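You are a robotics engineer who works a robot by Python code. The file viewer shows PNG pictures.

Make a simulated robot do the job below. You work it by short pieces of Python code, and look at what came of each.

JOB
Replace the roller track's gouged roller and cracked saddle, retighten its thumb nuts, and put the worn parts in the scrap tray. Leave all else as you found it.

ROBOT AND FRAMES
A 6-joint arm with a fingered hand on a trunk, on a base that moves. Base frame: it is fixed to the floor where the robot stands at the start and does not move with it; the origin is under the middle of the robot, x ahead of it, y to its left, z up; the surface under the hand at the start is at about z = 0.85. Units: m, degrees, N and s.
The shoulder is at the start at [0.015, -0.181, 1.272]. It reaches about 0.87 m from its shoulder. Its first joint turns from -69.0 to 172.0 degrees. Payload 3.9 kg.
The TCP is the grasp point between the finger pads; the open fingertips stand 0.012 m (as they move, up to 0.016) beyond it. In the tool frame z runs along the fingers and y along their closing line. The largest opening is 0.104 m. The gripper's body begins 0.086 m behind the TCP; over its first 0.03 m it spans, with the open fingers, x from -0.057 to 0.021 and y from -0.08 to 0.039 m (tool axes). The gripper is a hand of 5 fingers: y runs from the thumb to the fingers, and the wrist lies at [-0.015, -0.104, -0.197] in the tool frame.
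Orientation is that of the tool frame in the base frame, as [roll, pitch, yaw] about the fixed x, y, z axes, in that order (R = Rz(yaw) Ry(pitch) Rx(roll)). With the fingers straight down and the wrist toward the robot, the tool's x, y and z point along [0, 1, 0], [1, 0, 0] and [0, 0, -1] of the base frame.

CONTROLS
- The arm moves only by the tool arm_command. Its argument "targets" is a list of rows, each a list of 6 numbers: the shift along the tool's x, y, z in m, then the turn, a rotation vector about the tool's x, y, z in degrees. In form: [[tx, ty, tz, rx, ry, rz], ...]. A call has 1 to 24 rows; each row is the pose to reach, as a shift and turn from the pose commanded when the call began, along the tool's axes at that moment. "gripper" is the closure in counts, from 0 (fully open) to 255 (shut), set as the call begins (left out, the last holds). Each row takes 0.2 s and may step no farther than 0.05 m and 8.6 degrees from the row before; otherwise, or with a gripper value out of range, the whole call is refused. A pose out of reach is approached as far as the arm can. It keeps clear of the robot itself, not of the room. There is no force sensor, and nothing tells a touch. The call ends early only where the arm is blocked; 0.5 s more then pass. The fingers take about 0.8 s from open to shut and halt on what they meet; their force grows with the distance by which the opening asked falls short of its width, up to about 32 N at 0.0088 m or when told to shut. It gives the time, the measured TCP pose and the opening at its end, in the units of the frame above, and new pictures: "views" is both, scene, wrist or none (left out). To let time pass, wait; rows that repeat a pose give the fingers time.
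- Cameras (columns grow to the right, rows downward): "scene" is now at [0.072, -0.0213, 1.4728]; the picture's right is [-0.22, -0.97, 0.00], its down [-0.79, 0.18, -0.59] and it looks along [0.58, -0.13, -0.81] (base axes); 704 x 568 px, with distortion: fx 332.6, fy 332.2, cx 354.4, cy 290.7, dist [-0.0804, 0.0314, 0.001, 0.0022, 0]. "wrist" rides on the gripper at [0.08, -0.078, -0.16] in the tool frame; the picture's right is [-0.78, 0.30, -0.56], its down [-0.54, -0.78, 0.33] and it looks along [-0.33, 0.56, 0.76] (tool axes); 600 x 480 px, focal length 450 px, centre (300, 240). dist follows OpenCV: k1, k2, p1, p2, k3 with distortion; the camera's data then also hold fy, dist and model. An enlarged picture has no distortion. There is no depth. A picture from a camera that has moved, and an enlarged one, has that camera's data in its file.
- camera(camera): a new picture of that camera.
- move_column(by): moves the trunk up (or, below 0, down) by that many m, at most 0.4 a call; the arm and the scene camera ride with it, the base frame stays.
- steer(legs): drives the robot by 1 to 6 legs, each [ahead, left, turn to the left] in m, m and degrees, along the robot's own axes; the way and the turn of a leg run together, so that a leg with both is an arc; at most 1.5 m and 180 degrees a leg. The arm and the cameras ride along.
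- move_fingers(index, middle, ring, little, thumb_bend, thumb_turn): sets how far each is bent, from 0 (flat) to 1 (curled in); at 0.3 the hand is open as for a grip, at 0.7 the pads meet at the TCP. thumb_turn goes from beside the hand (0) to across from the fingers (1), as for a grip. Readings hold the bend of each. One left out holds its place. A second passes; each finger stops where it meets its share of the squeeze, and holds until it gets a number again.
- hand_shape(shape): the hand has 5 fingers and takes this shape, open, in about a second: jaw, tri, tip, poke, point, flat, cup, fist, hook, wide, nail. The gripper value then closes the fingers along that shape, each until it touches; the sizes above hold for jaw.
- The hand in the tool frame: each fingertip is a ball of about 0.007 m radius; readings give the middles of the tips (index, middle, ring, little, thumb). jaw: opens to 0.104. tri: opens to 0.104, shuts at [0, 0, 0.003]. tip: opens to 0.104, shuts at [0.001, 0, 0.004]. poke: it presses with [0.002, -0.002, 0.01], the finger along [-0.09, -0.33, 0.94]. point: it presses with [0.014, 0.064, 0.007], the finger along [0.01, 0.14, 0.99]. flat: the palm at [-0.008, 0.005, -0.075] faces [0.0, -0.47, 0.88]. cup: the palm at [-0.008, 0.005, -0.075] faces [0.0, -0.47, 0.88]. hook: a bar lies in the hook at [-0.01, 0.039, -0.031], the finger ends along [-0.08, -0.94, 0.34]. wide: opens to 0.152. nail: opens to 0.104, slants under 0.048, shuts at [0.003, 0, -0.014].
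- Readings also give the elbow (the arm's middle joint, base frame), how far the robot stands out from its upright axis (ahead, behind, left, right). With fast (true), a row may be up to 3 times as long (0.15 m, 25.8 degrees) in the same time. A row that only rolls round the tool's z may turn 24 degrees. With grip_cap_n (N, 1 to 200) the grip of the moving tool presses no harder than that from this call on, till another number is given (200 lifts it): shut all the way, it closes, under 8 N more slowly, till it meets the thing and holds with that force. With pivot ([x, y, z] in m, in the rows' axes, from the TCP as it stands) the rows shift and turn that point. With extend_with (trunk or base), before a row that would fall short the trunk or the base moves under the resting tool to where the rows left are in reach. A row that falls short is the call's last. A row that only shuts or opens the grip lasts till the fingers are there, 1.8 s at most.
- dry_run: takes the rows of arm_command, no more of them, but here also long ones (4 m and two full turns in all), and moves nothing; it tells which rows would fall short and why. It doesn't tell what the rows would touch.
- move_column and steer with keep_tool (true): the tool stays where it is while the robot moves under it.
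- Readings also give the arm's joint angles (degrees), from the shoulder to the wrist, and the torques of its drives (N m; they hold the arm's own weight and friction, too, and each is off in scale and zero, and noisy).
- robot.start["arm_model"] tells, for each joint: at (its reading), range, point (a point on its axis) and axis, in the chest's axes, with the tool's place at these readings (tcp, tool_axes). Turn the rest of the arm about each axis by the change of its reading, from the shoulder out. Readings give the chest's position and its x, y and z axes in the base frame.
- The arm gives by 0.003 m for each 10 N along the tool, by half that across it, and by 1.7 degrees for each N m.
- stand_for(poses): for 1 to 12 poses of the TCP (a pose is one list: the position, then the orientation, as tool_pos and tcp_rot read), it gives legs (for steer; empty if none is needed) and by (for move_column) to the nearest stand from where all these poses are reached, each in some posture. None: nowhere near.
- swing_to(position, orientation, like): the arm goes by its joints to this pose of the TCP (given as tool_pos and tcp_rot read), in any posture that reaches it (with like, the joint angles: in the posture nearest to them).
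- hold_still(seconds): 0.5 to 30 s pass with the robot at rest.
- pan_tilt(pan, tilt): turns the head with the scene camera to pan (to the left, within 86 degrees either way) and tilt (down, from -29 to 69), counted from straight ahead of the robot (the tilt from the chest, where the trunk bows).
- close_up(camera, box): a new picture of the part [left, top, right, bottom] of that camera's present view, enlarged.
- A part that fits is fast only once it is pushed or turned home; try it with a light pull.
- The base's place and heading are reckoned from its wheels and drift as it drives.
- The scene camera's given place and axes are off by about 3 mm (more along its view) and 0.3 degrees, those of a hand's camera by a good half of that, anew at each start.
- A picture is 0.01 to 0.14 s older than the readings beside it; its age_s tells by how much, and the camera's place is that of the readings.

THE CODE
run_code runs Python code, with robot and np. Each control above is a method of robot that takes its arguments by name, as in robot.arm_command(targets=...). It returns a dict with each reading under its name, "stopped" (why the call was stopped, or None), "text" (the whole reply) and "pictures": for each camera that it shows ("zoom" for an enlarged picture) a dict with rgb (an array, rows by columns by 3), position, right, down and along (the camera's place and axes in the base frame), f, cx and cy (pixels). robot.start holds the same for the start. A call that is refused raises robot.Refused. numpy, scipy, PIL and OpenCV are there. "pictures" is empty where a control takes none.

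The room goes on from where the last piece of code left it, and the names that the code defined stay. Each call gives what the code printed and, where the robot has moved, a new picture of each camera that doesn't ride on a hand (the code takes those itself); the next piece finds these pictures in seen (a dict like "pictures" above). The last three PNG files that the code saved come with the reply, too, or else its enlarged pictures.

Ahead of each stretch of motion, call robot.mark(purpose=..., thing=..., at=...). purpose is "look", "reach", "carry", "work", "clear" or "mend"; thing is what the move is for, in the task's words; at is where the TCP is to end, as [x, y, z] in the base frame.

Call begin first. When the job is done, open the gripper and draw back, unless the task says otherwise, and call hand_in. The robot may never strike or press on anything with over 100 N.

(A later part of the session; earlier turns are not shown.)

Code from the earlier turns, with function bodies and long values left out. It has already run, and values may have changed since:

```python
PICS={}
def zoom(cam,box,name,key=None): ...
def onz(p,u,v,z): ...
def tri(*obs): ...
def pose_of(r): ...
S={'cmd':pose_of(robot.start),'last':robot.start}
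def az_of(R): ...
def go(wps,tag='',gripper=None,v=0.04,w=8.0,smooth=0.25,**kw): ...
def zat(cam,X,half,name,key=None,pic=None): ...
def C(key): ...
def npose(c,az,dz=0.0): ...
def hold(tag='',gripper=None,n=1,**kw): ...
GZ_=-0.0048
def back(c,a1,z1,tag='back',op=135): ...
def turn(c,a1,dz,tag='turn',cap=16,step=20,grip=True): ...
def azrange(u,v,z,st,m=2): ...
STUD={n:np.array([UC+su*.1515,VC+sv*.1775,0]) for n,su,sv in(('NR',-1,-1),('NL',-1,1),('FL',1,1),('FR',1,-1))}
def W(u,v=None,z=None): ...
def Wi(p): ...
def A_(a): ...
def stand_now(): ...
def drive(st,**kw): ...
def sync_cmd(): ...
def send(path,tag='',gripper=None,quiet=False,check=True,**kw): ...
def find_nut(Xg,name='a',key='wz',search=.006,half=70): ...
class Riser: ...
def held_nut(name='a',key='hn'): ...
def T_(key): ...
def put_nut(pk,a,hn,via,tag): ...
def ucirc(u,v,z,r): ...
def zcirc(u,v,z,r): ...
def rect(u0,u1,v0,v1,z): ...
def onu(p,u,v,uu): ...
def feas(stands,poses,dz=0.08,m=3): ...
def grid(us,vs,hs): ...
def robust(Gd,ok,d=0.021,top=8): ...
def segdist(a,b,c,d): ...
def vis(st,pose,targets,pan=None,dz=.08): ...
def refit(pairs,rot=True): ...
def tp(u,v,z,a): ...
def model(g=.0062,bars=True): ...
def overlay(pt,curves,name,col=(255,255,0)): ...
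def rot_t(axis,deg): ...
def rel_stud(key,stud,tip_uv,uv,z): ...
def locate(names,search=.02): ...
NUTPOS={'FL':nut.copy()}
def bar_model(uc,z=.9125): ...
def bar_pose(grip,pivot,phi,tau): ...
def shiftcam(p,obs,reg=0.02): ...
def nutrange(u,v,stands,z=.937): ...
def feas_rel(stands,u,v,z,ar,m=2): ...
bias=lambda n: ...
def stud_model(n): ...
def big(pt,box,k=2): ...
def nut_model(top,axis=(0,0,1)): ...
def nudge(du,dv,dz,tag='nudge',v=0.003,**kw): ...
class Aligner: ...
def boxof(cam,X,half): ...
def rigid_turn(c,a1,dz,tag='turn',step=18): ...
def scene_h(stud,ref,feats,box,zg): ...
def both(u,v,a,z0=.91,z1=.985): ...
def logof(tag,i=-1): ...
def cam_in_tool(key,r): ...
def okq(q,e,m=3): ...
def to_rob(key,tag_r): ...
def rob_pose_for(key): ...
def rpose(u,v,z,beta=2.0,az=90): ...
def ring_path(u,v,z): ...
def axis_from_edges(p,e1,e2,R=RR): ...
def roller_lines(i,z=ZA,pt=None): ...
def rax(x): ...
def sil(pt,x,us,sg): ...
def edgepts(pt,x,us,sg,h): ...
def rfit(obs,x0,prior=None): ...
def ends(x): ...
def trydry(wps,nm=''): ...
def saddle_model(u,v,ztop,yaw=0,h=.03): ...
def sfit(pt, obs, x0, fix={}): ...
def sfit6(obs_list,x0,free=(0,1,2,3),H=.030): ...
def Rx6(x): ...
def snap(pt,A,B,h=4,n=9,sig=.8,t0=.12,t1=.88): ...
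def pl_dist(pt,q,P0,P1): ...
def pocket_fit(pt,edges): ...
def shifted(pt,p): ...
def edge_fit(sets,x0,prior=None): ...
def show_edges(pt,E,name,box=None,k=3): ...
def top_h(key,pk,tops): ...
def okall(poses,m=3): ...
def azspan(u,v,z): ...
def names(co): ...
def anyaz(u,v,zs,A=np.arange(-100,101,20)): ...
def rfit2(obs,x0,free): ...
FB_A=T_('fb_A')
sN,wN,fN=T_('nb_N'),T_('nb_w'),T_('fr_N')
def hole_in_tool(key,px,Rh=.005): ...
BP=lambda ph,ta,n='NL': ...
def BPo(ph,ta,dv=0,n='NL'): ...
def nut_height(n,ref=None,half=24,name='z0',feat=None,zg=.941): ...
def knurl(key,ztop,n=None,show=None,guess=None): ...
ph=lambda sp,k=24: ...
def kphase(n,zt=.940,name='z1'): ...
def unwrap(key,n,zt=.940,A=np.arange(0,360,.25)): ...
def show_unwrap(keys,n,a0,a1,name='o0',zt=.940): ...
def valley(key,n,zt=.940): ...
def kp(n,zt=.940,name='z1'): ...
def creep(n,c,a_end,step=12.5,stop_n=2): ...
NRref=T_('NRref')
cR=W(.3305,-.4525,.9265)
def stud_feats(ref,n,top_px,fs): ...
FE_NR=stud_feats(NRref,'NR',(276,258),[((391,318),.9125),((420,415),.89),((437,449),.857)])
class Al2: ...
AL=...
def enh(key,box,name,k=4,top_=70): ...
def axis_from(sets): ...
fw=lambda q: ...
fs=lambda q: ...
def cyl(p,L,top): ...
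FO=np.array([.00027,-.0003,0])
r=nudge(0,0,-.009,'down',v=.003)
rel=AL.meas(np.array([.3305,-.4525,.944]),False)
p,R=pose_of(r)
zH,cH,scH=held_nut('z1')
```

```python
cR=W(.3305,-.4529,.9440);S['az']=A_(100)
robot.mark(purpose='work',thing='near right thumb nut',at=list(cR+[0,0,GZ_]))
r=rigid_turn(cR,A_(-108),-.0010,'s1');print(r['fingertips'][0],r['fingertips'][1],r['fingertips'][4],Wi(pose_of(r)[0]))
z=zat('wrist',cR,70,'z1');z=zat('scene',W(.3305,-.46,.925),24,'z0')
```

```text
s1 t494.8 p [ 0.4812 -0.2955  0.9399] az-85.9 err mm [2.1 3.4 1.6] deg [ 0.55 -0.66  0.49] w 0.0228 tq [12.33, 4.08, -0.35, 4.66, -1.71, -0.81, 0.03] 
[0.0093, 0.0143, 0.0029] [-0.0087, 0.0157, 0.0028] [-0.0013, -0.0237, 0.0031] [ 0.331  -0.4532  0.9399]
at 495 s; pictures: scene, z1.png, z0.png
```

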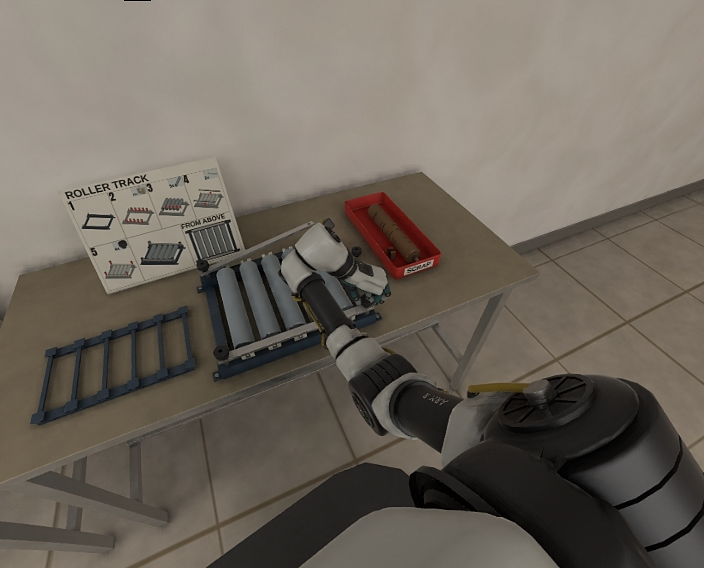

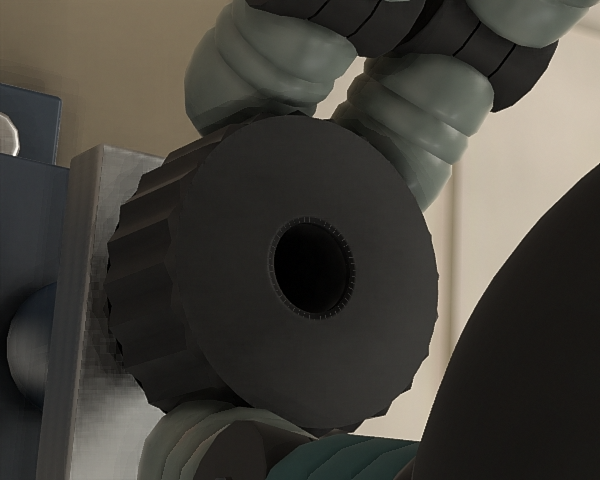

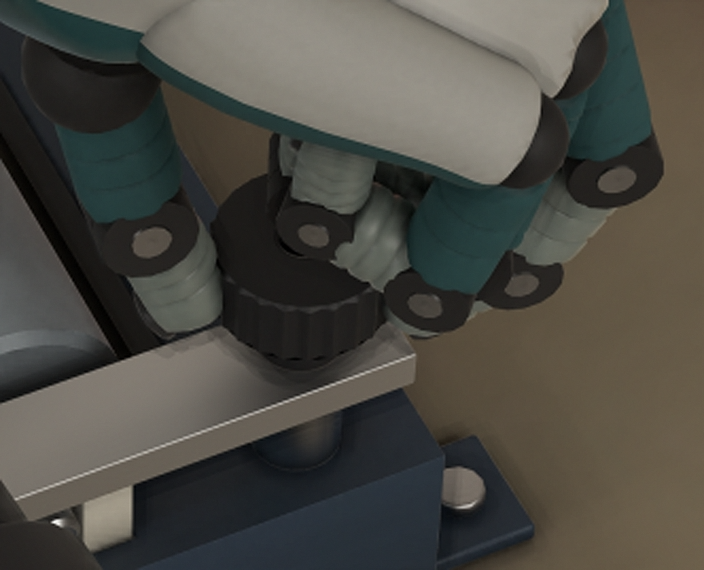

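```python
cR=W(.3300,-.4526,.9432)
r=back(cR,A_(100),GZ_,op=130)
NRfeat=[(np.array(px,float),X) for px,X in zip([(391,318),(420,415),(437,449)],FE_NR)]
print(nut_height('NR',NRref,feat=NRfeat,name='z0',zg=.943))
Xn=find_nut(W(.3305,-.4525,.9432),'z1');p,R=pose_of(r);print('nut in tool',R.T@(Xn-p))
```

```text
back t498.7 p [ 0.4802 -0.2968  0.9365] az121.5 err mm [ 0.7 -0.4 -1.9] deg [ 0.71 -0.39 -0.11] w 0.0506 tq [15.01, 7.04, -0.22, 5.59, 0.03, -0.07, 0.09] 
(array([ 0.3305, -0.4526,  0.942 ]), 3, np.float64(0.39))
nut px [313.7 221.1] score 0.41 off mm [-0.8  1.2  0. ]
nut in tool [-0.0012  0.0029 -0.0067]
at 499 s; pictures: scene, z0.png, z1.png
```

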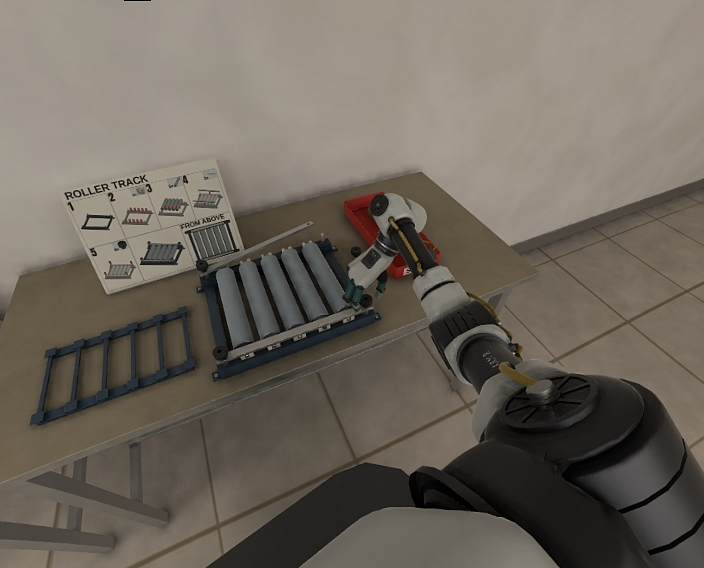

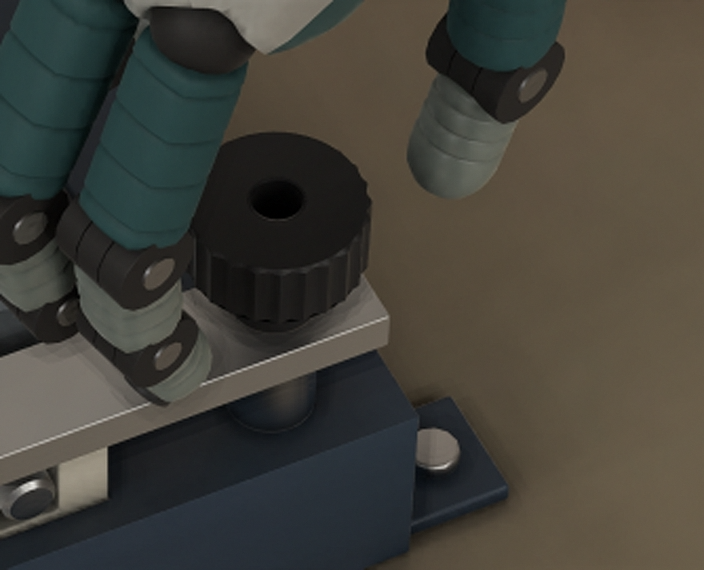

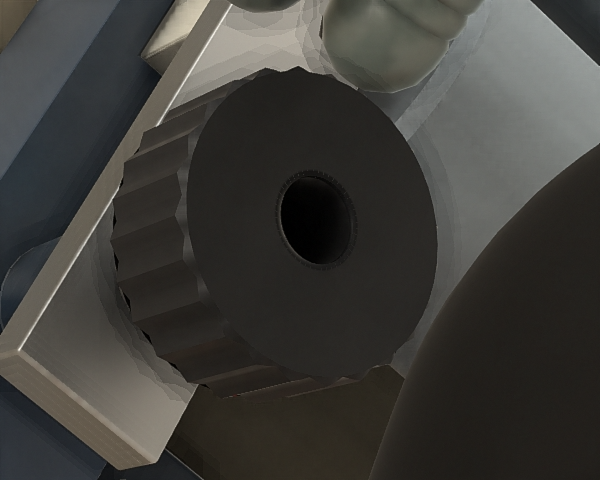

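```python
cR=W(.3300,-.4521,.9432);zc=GZ_
for k in range(3):
    r=turn(cR,A_(-108),-.0007,'s%d'%(k+2));print('  ',[r['fingertips'][i][:2] for i in(0,1,4)]);zc-=.0007
    r=back(cR,A_(100),zc,op=130);print('  ',nut_height('NR',NRref,feat=NRfeat,name='z0',zg=.942))
```

```text
s2 t503.0 p [ 0.4818 -0.2928  0.9358] az-86.7 err mm [ 1.   1.3 -1.9] deg [ 0.34 -0.58 -0.31] w 0.0219 tq [13.96, 3.52, -0.23, 5.97, -1.93, -1.15, 0.0] 
   [[0.0087, 0.016], [-0.0089, 0.0171], [-0.0006, -0.0214]]
back t506.8 p [ 0.4801 -0.2948  0.9359] az121.6 err mm [ 0.7  1.2 -1.8] deg [ 0.23 -0.56 -0.01] w 0.0505 tq [15.18, 7.07, 0.0, 5.51, 0.0, -0.07, 0.11] 
   (array([ 0.3305, -0.4525,  0.9412]), 3, np.float64(0.4))
s3 t511.1 p [ 0.4803 -0.291   0.9351] az-86.6 err mm [-0.5  3.1 -1.9] deg [ 0.12 -0.39 -0.21] w 0.0215 tq [13.91, 3.35, -0.29, 5.08, -1.6, -1.4, -0.1] 
   [[0.0093, 0.0171], [-0.0084, 0.0181], [0.0013, -0.0212]]
back t514.9 p [ 0.4786 -0.2948  0.9358] az121.7 err mm [-0.8  1.2 -1.2] deg [ 0.35 -0.37  0.09] w 0.0516 tq [15.3, 6.68, -0.73, 5.56, 0.07, -0.01, 0.08] 
   (array([ 0.3305, -0.4525,  0.9404]), 3, np.float64(0.41))
s4 t519.3 p [ 0.4802 -0.2926  0.9349] az-86.7 err mm [-0.6  1.5 -1.4] deg [ 0.12 -0.29 -0.31] w 0.0242 tq [14.11, 2.31, -0.48, 5.03, -1.54, -0.81, -0.01] 
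   [[0.0092, 0.0169], [-0.0101, 0.0179], [-0.0004, -0.0212]]
back t523.1 p [ 0.4776 -0.295   0.934 ] az121.7 err mm [-1.8  1.  -2.3] deg [ 0.47 -0.18  0.09] w 0.0508 tq [15.11, 6.83, -0.59, 5.37, -0.01, -0.07, 0.11] 
   (array([ 0.3305, -0.4525,  0.9398]), 3, np.float64(0.39))
at 523 s; pictures: scene, z0.png
```

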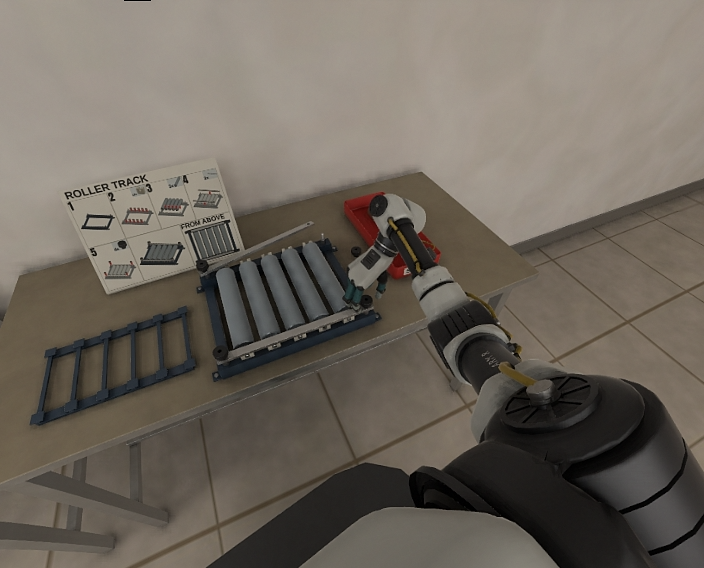

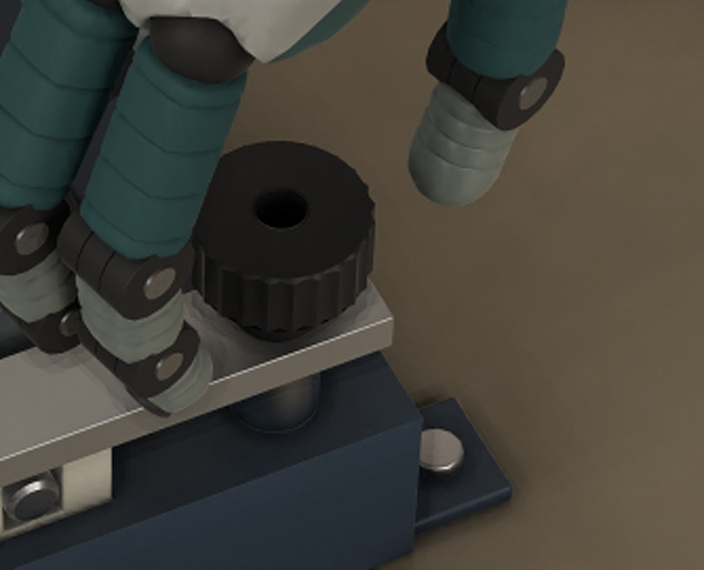

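```python
def load(r):
    f=r['fingertips'];e=(az_of(pose_of(r)[1])-S['az']+180)%360-180;return round(e,2),[f[i][:2] for i in(0,1,4)]
r=turn(cR,A_(-5),-.0004,'s5',cap=24);print(load(r));kp('NR')
```

```text
s5 t526.4 p [ 0.4786 -0.2918  0.935 ] az16.6 err mm [-0.3  2.3 -0.9] deg [ 0.94 -0.35 -0.02] w 0.0225 tq [9.46, 9.82, -0.36, 5.72, -2.75, 0.34, -0.1] 
(np.float64(-0.02), [[0.0097, 0.0178], [-0.0081, 0.0213], [0.0025, -0.0189]])
   valley 6.3 q 0.77 tips [[0.0097, 0.0178], [-0.0081, 0.0213], [0.0025, -0.0189]]
at 526 s; pictures: scene, z1.png
```

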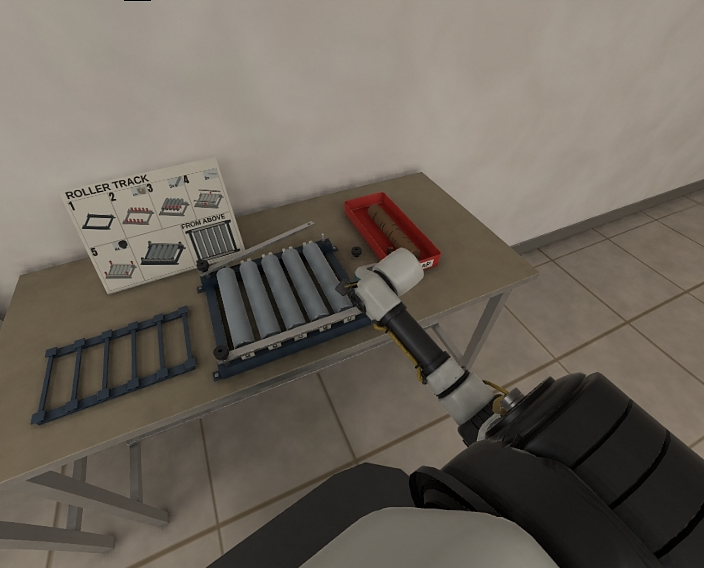

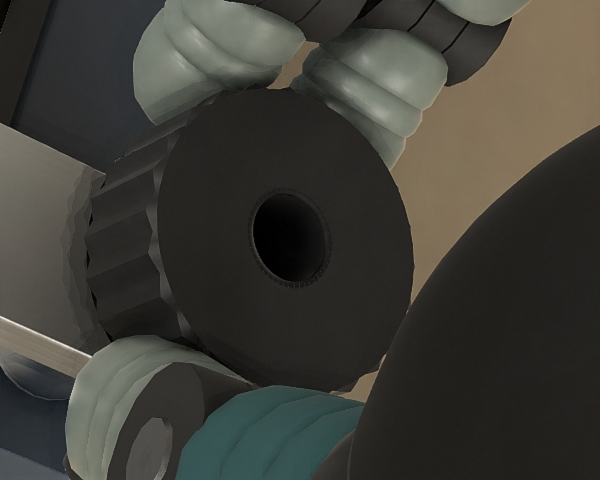

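```python
r=turn(cR,A_(-108),-.0003,'s5b',grip=False);print(load(r));kp('NR')
```

```text
s5b t528.2 p [ 0.4829 -0.2916  0.936 ] az-86.3 err mm [2.1 2.5 0.4] deg [ 0.54 -0.67  0.09] w 0.0207 tq [12.97, 5.49, -0.3, 4.84, -2.25, -1.82, 0.02] 
(np.float64(0.09), [[0.0083, 0.0145], [-0.0079, 0.0193], [0.0001, -0.02]])
   valley 10.9 q 0.75 tips [[0.0083, 0.0145], [-0.0079, 0.0193], [0.0001, -0.02]]
at 528 s; pictures: scene, z1.png
```

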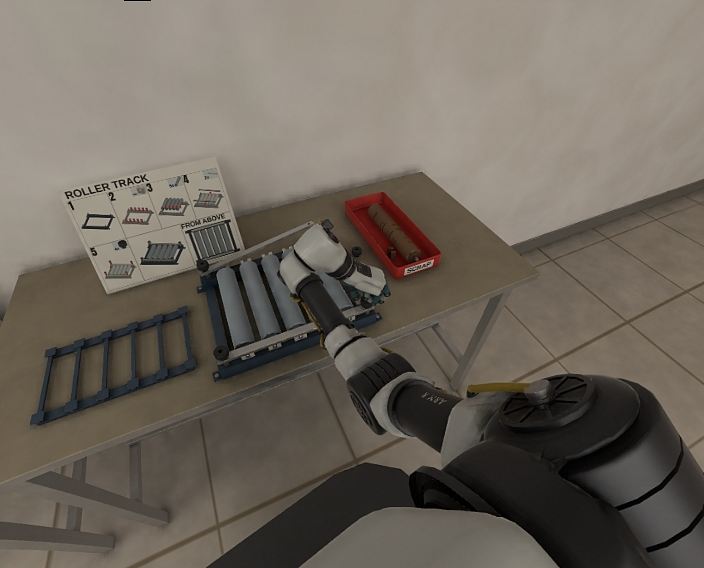

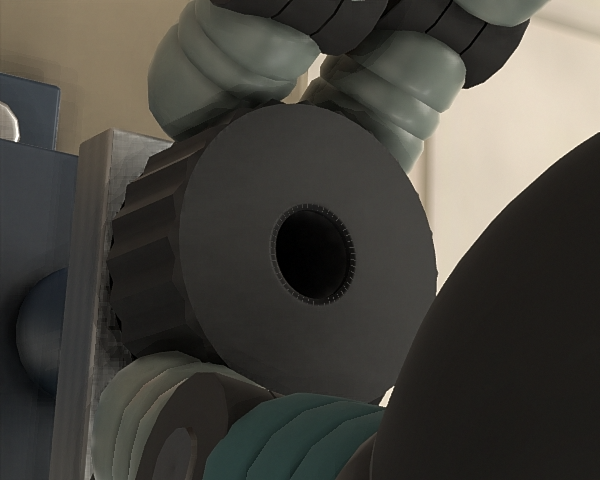

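```python
zc-=.0007
r=back(cR,A_(100),zc,op=130);print('  ',nut_height('NR',NRref,feat=NRfeat,name='z0',zg=.940))
r=turn(cR,A_(40),-.0002,'s6',cap=32,step=15);print(load(r));kp('NR')
```

```text
back t532.0 p [ 0.4778 -0.2955  0.9347] az121.8 err mm [-1.6  0.5 -0.9] deg [ 0.23 -0.56  0.19] w 0.0511 tq [15.41, 7.03, -0.19, 5.58, 0.0, -0.04, 0.1] 
   (array([ 0.3305, -0.4525,  0.9391]), 3, np.float64(0.41))
s6 t534.8 p [ 0.4758 -0.2935  0.9329] az61.4 err mm [-2.8  1.5 -2.5] deg [ 0.85 -0.12 -0.22] w 0.0219 tq [12.04, 11.62, -0.17, 6.22, -1.37, 1.7, -0.06] 
(np.float64(-0.22), [[0.0081, 0.0182], [-0.0079, 0.0221], [0.0009, -0.0158]])
   valley 13.3 q 0.74 tips [[0.0081, 0.0182], [-0.0079, 0.0221], [0.0009, -0.0158]]
at 535 s; pictures: scene, z0.png, z1.png
```

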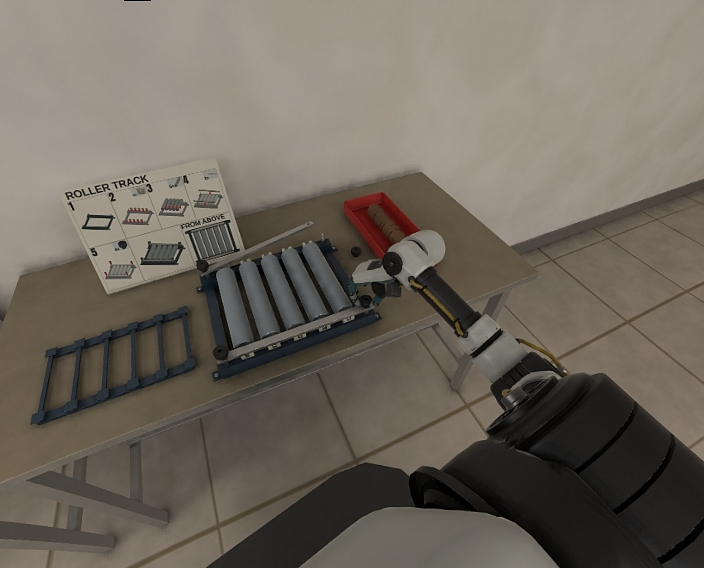

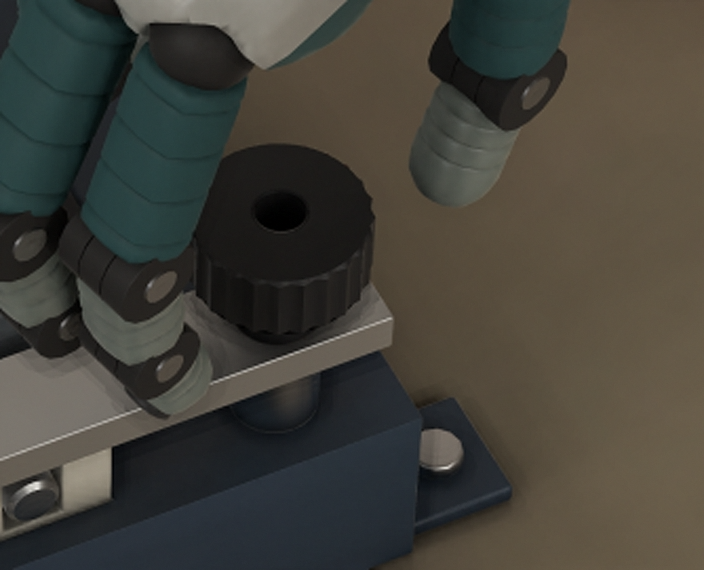

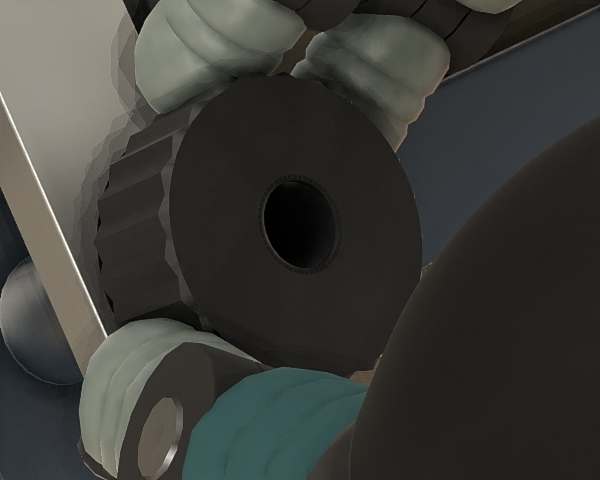

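```python
def tighten(n,c,a_end,zt=.940):
    v0=kp(n,zt);tot=0
    while True:
        e,f=load(S['last']);th=f[2][0]
        if th<-.0078 and e>.9:print('LOADED');return True
        if S['last']['grip_width']<.014:print('GRIP');return None
        step=30 if th>-.002 else 20 if th>-.005 else 12.5
        if S['az']-step<A_(a_end)-1e-6:print('range end');return False
        r=turn(c,S['az']-step,0,'tw',step=15,grip=False);v1=kp(n,zt);d=(v0-v1)%15
        cand=[d+15*k for k in(-1,0,1,2)];d=max([c_ for c_ in cand if c_<step+2.5]);v0=v1;tot+=d;print('   hand %.1f nut <=%.1f total %.1f'%(step,d,tot),load(r))
        if f[1][1]-r['fingertips'][1][1]>.005:print('SLIP');return None
print(tighten('NR',cR,-108))
```

```text
valley 13.4 q 0.74 tips [[0.0081, 0.0182], [-0.0079, 0.0221], [0.0009, -0.0158]]
tw t535.8 p [ 0.4756 -0.2918  0.9345] az31.7 err mm [-3.1  2.5 -0.9] deg [ 1.13 -0.12  0.08] w 0.0217 tq [10.7, 10.69, -0.49, 5.53, -2.83, 1.28, -0.07] 
   valley 13.8 q 0.77 tips [[0.0103, 0.0181], [-0.0079, 0.0221], [0.0009, -0.0158]]
   hand 30.0 nut <=29.6 total 29.6 (np.float64(0.07), [[0.0103, 0.0181], [-0.0079, 0.0221], [0.0009, -0.0158]])
tw t536.8 p [ 0.478  -0.2884  0.934 ] az1.9 err mm [-1.1  5.5 -1.4] deg [ 1.21 -0.36  0.28] w 0.0211 tq [10.25, 11.1, -0.32, 5.12, -3.88, 0.23, -0.05] 
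   valley 7.4 q 0.77 tips [[0.0093, 0.0177], [-0.0077, 0.0213], [-0.0028, -0.0168]]
   hand 30.0 nut <=21.4 total 51.0 (np.float64(0.28), [[0.0093, 0.0177], [-0.0077, 0.0213], [-0.0028, -0.0168]])
tw t537.8 p [ 0.4791 -0.2878  0.935 ] az-17.8 err mm [-0.4  5.9 -0.4] deg [ 1.18 -0.91  0.58] w 0.0203 tq [9.92, 9.69, -0.62, 5.57, -4.07, -0.77, 0.03] 
   valley 11.6 q 0.77 tips [[0.0098, 0.0159], [-0.0066, 0.0216], [-0.0052, -0.0183]]
   hand 20.0 nut <=10.8 total 61.8 (np.float64(0.57), [[0.0098, 0.0159], [-0.0066, 0.0216], [-0.0052, -0.0183]])
tw t538.7 p [ 0.4792 -0.2887  0.9336] az-29.9 err mm [-0.6  4.9 -1.8] deg [ 0.97 -0.92  0.98] w 0.0199 tq [10.64, 9.26, -0.31, 5.67, -3.94, -0.78, 0.16] 
   valley 5.0 q 0.78 tips [[0.0098, 0.0159], [-0.009, 0.022], [-0.0052, -0.0183]]
   hand 12.5 nut <=6.6 total 68.4 (np.float64(0.98), [[0.0098, 0.0159], [-0.009, 0.022], [-0.0052, -0.0183]])
tw t539.3 p [ 0.4798 -0.2876  0.934 ] az-42.2 err mm [-0.2  6.  -1.4] deg [ 0.81 -0.89  1.18] w 0.02 tq [10.64, 8.05, -0.38, 5.72, -3.5, -1.19, 0.39] 
   valley 10.0 q 0.60 tips [[0.0097, 0.016], [-0.0084, 0.0207], [-0.0052, -0.0183]]
   hand 12.5 nut <=10.0 total 78.4 (np.float64(1.18), [[0.0097, 0.016], [-0.0084, 0.0207], [-0.0052, -0.0183]])
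tw t539.9 p [ 0.4828 -0.2895  0.9347] az-54.3 err mm [ 2.5  4.2 -0.7] deg [ 1.27 -0.94  1.59] w 0.0197 tq [10.26, 7.8, -0.36, 5.4, -3.38, -1.9, 0.46] 
   valley 4.6 q 0.66 tips [[0.0097, 0.016], [-0.0084, 0.0207], [-0.0071, -0.0187]]
   hand 12.5 nut <=5.4 total 83.8 (np.float64(1.6), [[0.0097, 0.016], [-0.0084, 0.0207], [-0.0071, -0.0187]])
tw t540.6 p [ 0.4891 -0.2942  0.9324] az-67.9 err mm [ 8.6 -0.4 -3. ] deg [ 0.41 -1.02  0.49] w 0.0186 tq [11.0, -2.07, -0.18, 6.56, -0.69, -2.29, -0.28] 
   valley 7.7 q 0.65 tips [[0.0058, 0.0101], [-0.0088, 0.0152], [0.0149, 0.008]]
   hand 12.5 nut <=11.9 total 95.7 (np.float64(0.49), [[0.0058, 0.0101], [-0.0088, 0.0152], [0.0149, 0.008]])
SLIP
None
at 541 s; pictures: scene, z1.png
```

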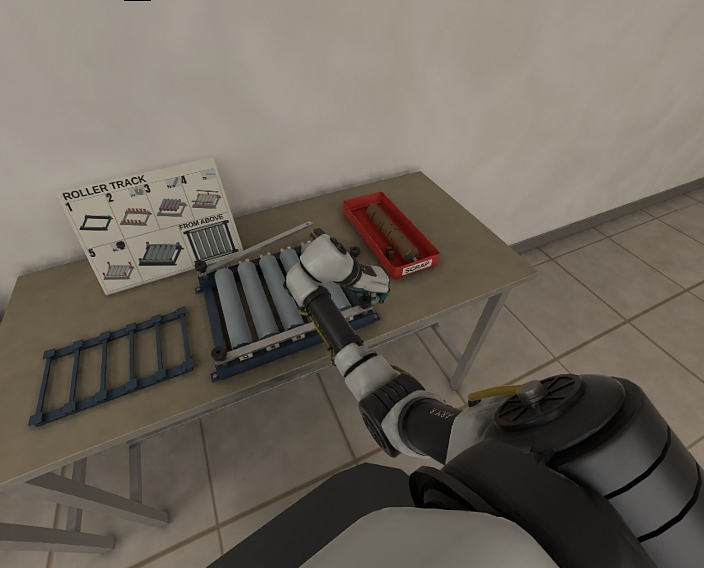

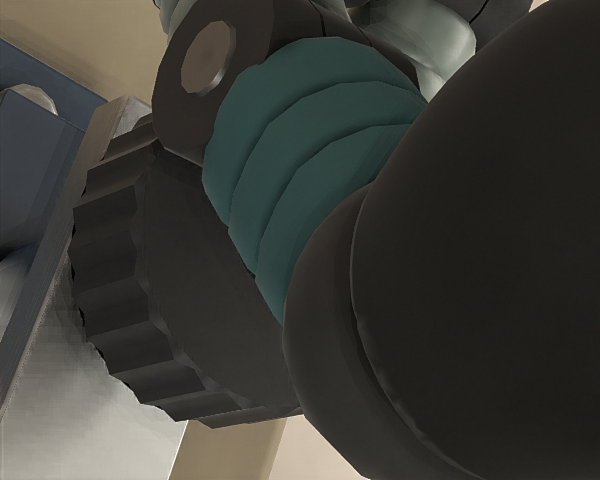

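```python
robot.mark(purpose='clear',thing='near right thumb nut',at=list(cR+[0,0,.025]))
r=send([npose(cR,S['az'],zc+.002),npose(cR,S['az'],zc+.006),npose(cR,S['az'],zc+.012),npose(cR,S['az'],.016),npose(cR,S['az'],.025)],'open',gripper=130)
print(r['fingertips'],r['grip_width'])
kp('NR');print(nut_height('NR',NRref,feat=NRfeat,name='z0',zg=.939))
```

```text
open t542.6 p [ 0.479  -0.2921  0.9666] az-68.5 err mm [-1.5  1.7 -1.6] deg [ 0.26 -0.65 -0.11] w 0.0522 tq [15.03, 2.32, -0.35, 5.88, -1.2, 0.14, 0.03] 
[[0.0083, 0.0336, 0.0041], [-0.0091, 0.0329, 0.0039], [-0.0247, -0.0069, -0.0541], [-0.0362, -0.0078, -0.0617], [0.0003, -0.0339, 0.0028]] 0.0522
   valley 0.6 q 0.85 tips [[0.0083, 0.0336], [-0.0091, 0.0329], [0.0003, -0.0339]]
(array([ 0.3305, -0.4525,  0.939 ]), 3, np.float64(0.38))
at 543 s; pictures: scene, z1.png, z0.png
```

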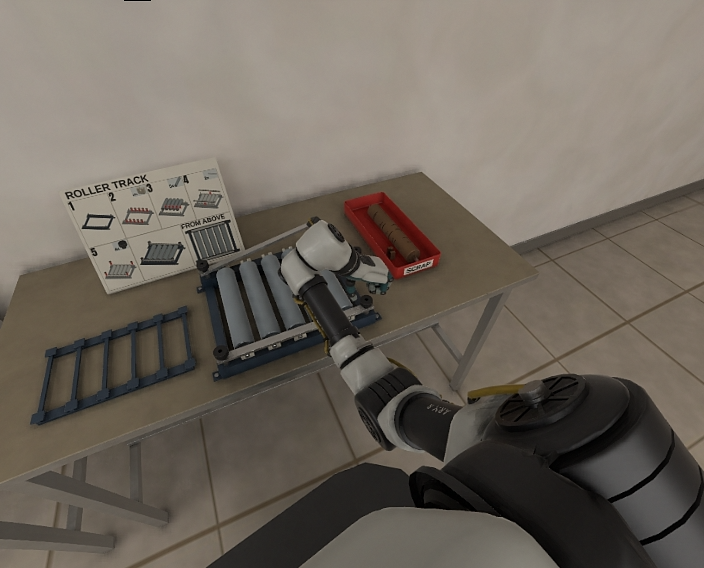

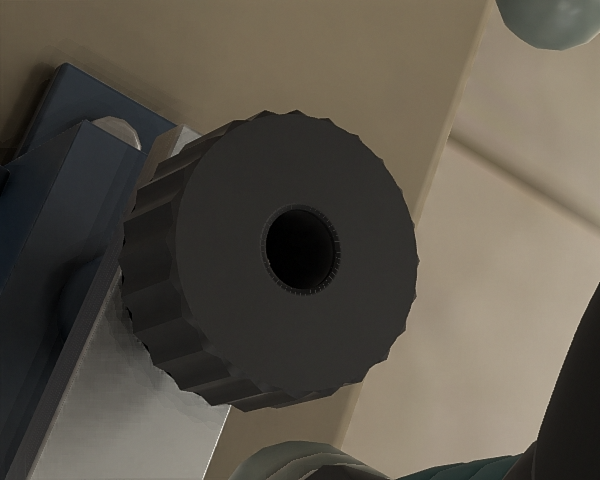

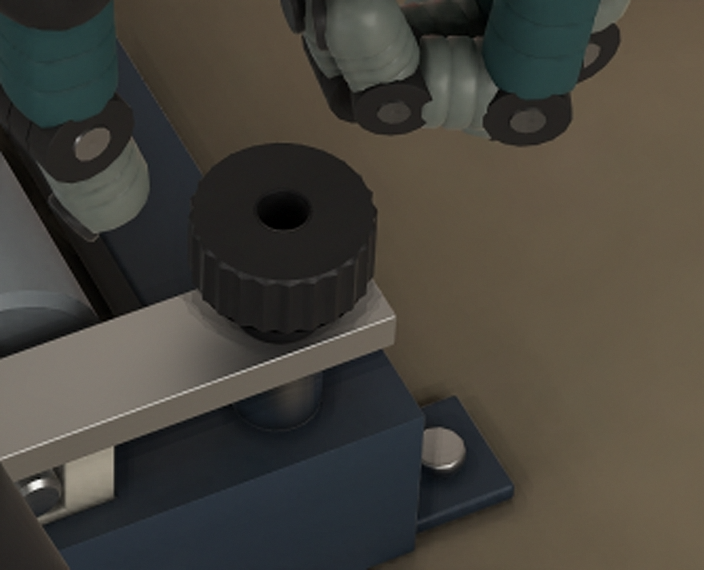

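```python
for st_ in[(-.014,-.193,33),(-.02,-.205,33),(-.02,-.22,33),(-.02,-.21,30)]:
    print(st_,'bar',azrange(.73,-.438,.90,st_),azrange(.73,-.438,.945,st_),'FR',azrange(.6335,-.4525,.937,st_),'FL',azrange(.6335,-.0975,.937,st_),'park',azrange(.578,-.537,.873,st_))
print(NUTPOS)
```

```text
(-0.014, -0.193, 33) bar [(-62, 38)] [(-72, 48)] FR [(-127, 98)] FL [(-67, 108)] park [(-137, 13), (48, 88)]
(-0.02, -0.205, 33) bar [(-57, 38)] [(-72, 48)] FR [(-122, 93)] FL [(-62, 103)] park [(-137, 23), (43, 88)]
(-0.02, -0.22, 33) bar [(-57, 38)] [(-67, 48)] FR [(-122, 98)] FL [(-57, 98)] park [(-137, 93)]
(-0.02, -0.21, 30) bar [(-55, 35)] [(-65, 45)] FR [(-120, 95)] FL [(-55, 95)] park [(-135, 90)]
{'FL': array([0.6317, 0.1422, 0.94  ]), 'FR': array([ 0.7617, -0.19  ,  0.94  ]), 'NL_N': array([ 0.3308, -0.0958,  0.94  ])}
at 543 s; pictures: none, as the robot has not moved
```

```python
robot.mark(purpose='reach',thing='far keeper bar',at=list(W(.73,-.438,.90)))
r=drive((-.016,-.205,33));print(sync_cmd(),Wi(S['cmd'][0]))
z=zat('scene',W(.33,-.465,.90),32,'z0');z=zat('scene',W(.67,-.46,.91),32,'z1');z=zat('scene',W(.6335,-.085,.91),26,'z2')
```

```text
drive t545.1 p [ 0.6485 -0.0191  0.9666] az-45.4 err mm [ 0.1 -2.  -1.6] deg [ 0.56 -0.29 -0.31] w 0.0517 tq [14.1, 1.76, -0.59, 6.37, -1.35, 0.05, 0.04] 
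leg [ 0.159 -0.105 23.014] now [-0.0131 -0.2045 33.2855] [0.525, 0.313, 0.284, 0.438] None
[-0.0004 -0.001   0.0004] [ 0.5876 -0.2587  0.967 ]
at 545 s; pictures: scene, z0.png, z1.png, z2.png
```

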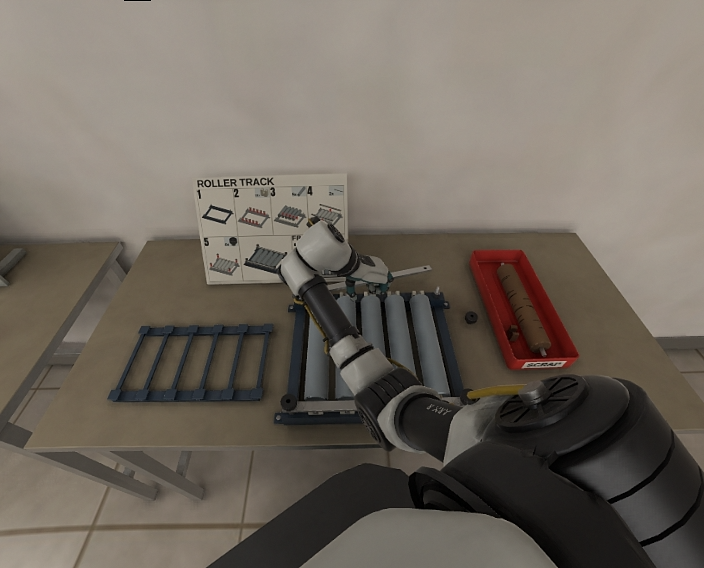

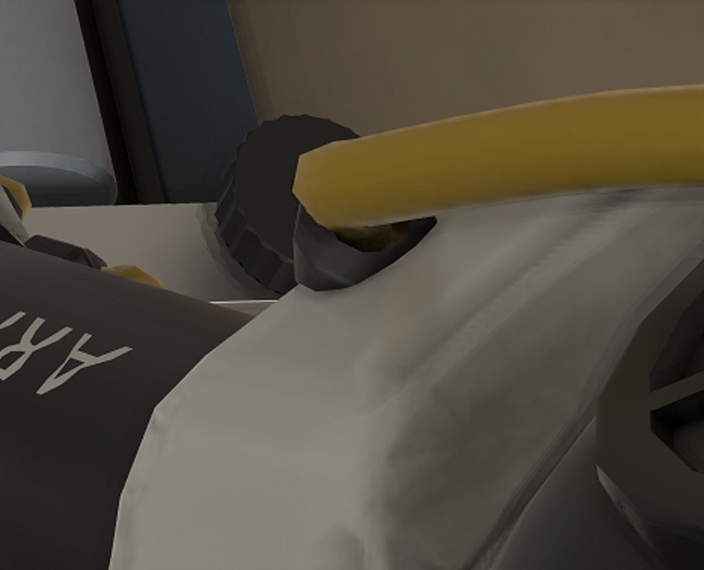

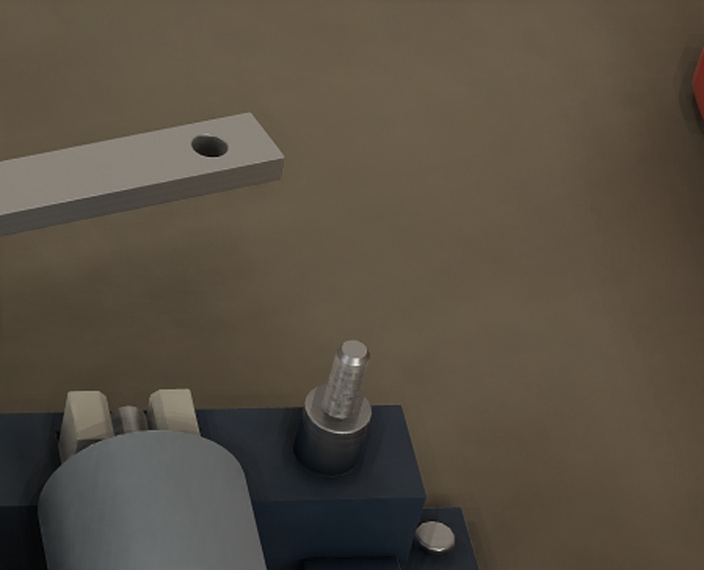

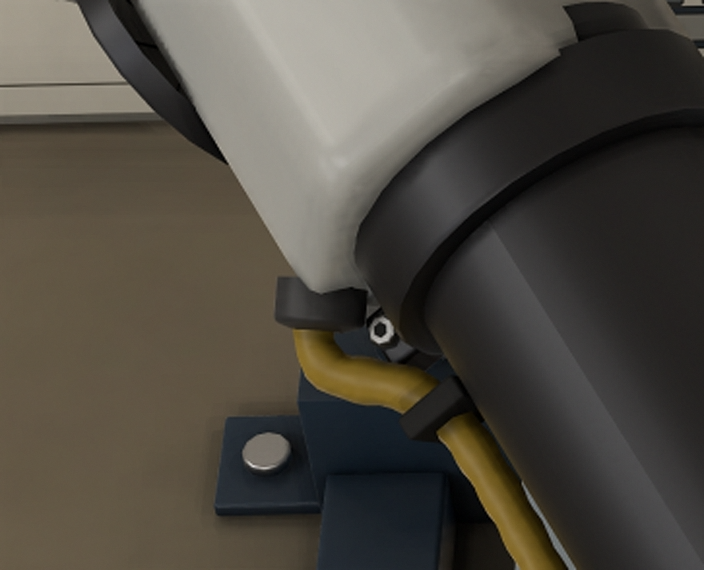

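```python
pFR=onz(C('z1'),354,348,.9265);pBFR=onz(C('z1'),435,534,.857);pBFL=onz(C('z2'),266,451,.857);PICS['fb_F']=PICS['z1']
z=zat('scene',W(.33,-.075,.89),28,'z0')
print(Wi(pFR),Wi(pBFR),Wi(pBFL))
refit([(STUD['FR']+bias('FR'),pFR),(np.array([.6335,-.4863,0])+bias('F'),pBFR),(np.array([.6335,-.0637,0])+bias('F'),pBFL)]);print(stand_now())
fF=T_('fb_F');print(tri((fF,210,145),(FB_A,329,261),(fN,212,211)))
for z_ in (.895,.90,.905):
    h_=onz(fF,210,145,z_);print(z_,h_,np.linalg.norm(h_[:2]-STUD['FL'][:2]-bias('F')[:2]).round(4))
z=zat('scene',W(.578,-.537,.87),20,'z1')
```

```text
[ 0.6369 -0.4512  0.9265] [ 0.6361 -0.4848  0.857 ] [ 0.6359 -0.0623  0.857 ]
th 21.69 t [0.0071 0.0047 0.    ] res mm [[0.4, -0.1], [-0.4, 0.1], [-0.0, 0.0]]
(np.float64(-0.014152982012997535), np.float64(-0.2050285463937158), np.float64(33.21084706160144))
(array([ 0.73  , -0.4393,  0.9014]), [0.0009, 0.0003, 0.0006])
0.895 [ 0.7376 -0.4411  0.895 ] 0.3585
0.9 [ 0.7325 -0.4394  0.9   ] 0.3555
0.905 [ 0.7274 -0.4377  0.905 ] 0.3525
at 545 s; pictures: z0.png, z1.png
```

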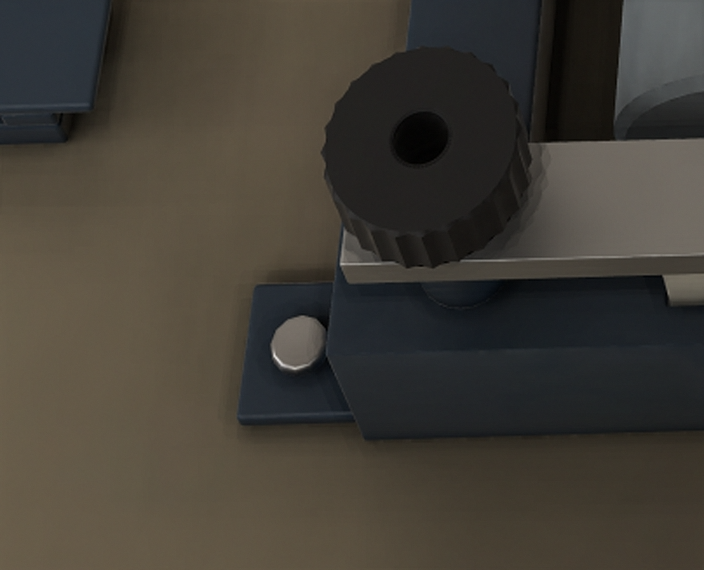

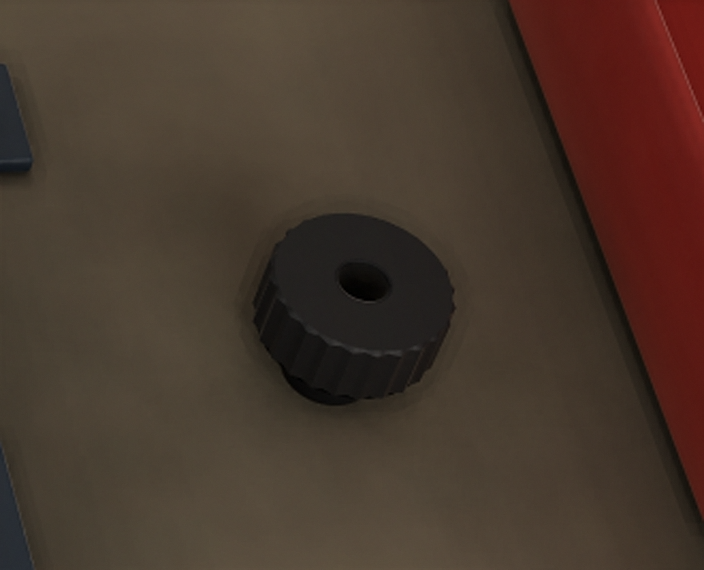

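```python
PKFR=onz(T_('z1'),363,281,.8768)-[.0015,0,0];print(PKFR)
GPN=tp(.6335,-.4495,.9125,0);PH0,TA0=15.8,-1.85
g0=bar_pose(GPN,STUD['FL'],PH0,TA0);print(Wi(g0[0]))
r=go([tp(.70,-.41,.965,5),(g0[0]+[0,0,.045],g0[1]),(g0[0]+[0,0,.022],g0[1])],'overbar',gripper=160,v=0.035)
print(Wi(pose_of(r)[0]),r['grip_width'])
z=zoom('wrist',[150,260,400,460],'z0');z=zat('scene',W(.73,-.44,.905),22,'z1')
```

```text
[ 0.5741 -0.5384  0.8768]
[ 0.7293 -0.4361  0.9011]
overbar t548.2 p [ 0.8433 -0.1303  0.9233] az37.4 err mm [-2.6  0.7  0.2] deg [ 0.58 -0.18 -0.11] w 0.0391 tq [11.14, 12.7, -0.48, 5.92, -0.87, 0.87, 0.09] 
[ 0.7271 -0.4345  0.9233] 0.0391
at 548 s; pictures: scene, z0.png, z1.png
```

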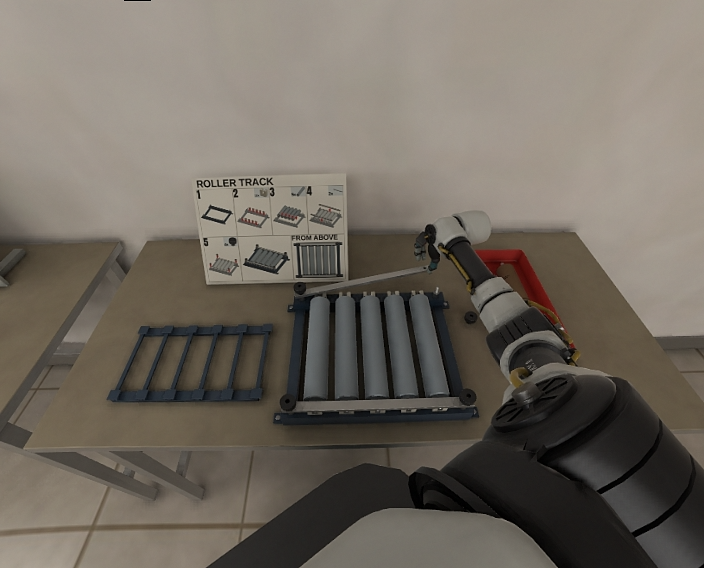

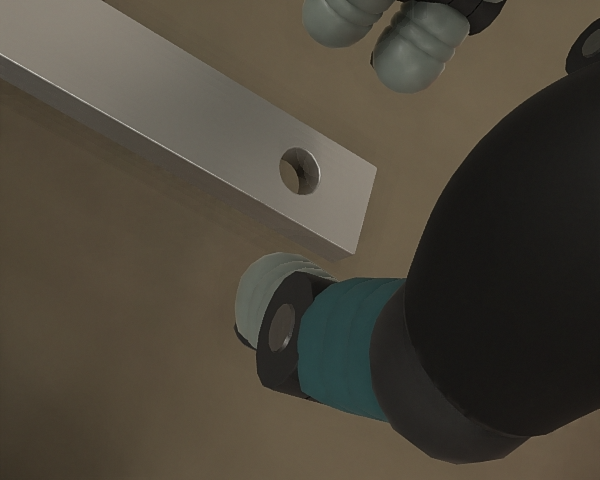

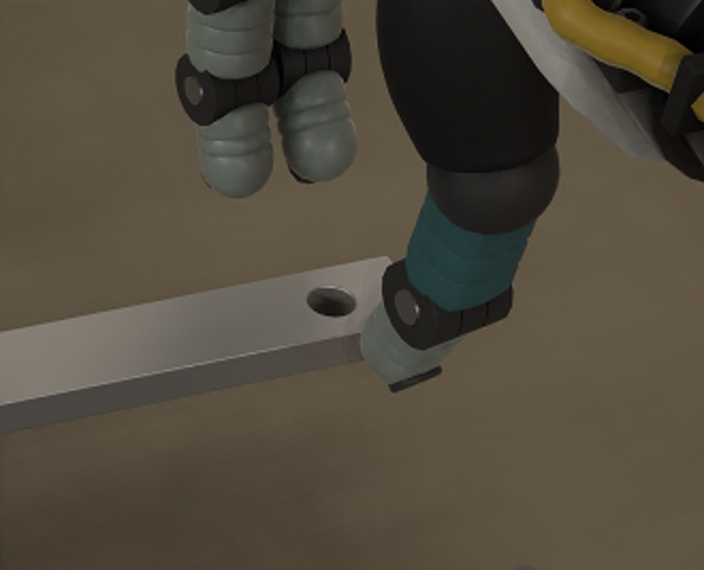

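```python
X_,e_=tri((T_('z1'),331,301),(T_('z0'),300,171));print(X_,e_,onz(T_('z0'),300,171,.901),onz(T_('z1'),331,301,.901))
p,R=pose_of(S['last']);print('hole in tool',R.T@(W(*onz(T_('z0'),300,171,X_[2]))-p))
```

```text
[ 0.7273 -0.4375  0.9049] [0.0, 0.0] [ 0.7294 -0.4387  0.901 ] [ 0.7313 -0.4389  0.901 ]
hole in tool [-0.0036 -0.0008  0.0182]
at 548 s; pictures: none, as the robot has not moved
```

```python
GPN=tp(.6335+.0011,-.4495-.0015,.9125,0);g0=bar_pose(GPN,STUD['FL'],PH0,TA0)
r=go([(g0[0]+[0,0,.012],g0[1]),g0],'down',v=0.01)
z=zoom('wrist',[150,240,400,440],'z2')
r=hold('close',gripper=255,grip_cap_n=12)
if r['grip_width']>.019:r=hold('close2')
print(Wi(pose_of(r)[0]),r['grip_width'],r['fingertips'],r['joint torques'])
z=zoom('wrist',[150,240,400,440],'z0');z=zat('scene',W(.73,-.44,.905),22,'z1')
```

```text
down t549.3 p [ 0.8485 -0.1314  0.9   ] az37.3 err mm [ 0.8  0.1 -1.1] deg [ 0.58 -0.18 -0.21] w 0.0391 tq [12.38, 12.13, -0.31, 5.73, -0.68, 0.84, 0.0] 
close t550.9 p [ 0.8486 -0.1315  0.9003] az37.3 err mm [ 0.9 -0.  -0.8] deg [ 0.58 -0.18 -0.21] w 0.0128 tq [11.69, 12.4, -0.26, 5.41, -0.72, 0.67, 0.07] 
[ 0.7316 -0.4376  0.9003] 0.0128 [[0.0086, 0.0116, 0.0052], [-0.0083, 0.0123, 0.0042], [-0.0244, -0.0074, -0.0582], [-0.0366, -0.0079, -0.0638], [-0.0005, -0.0177, 0.0027]] [11.69, 12.4, -0.26, 5.41, -0.72, 0.67, 0.07]
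at 551 s; pictures: scene, z2.png, z0.png, z1.png
```

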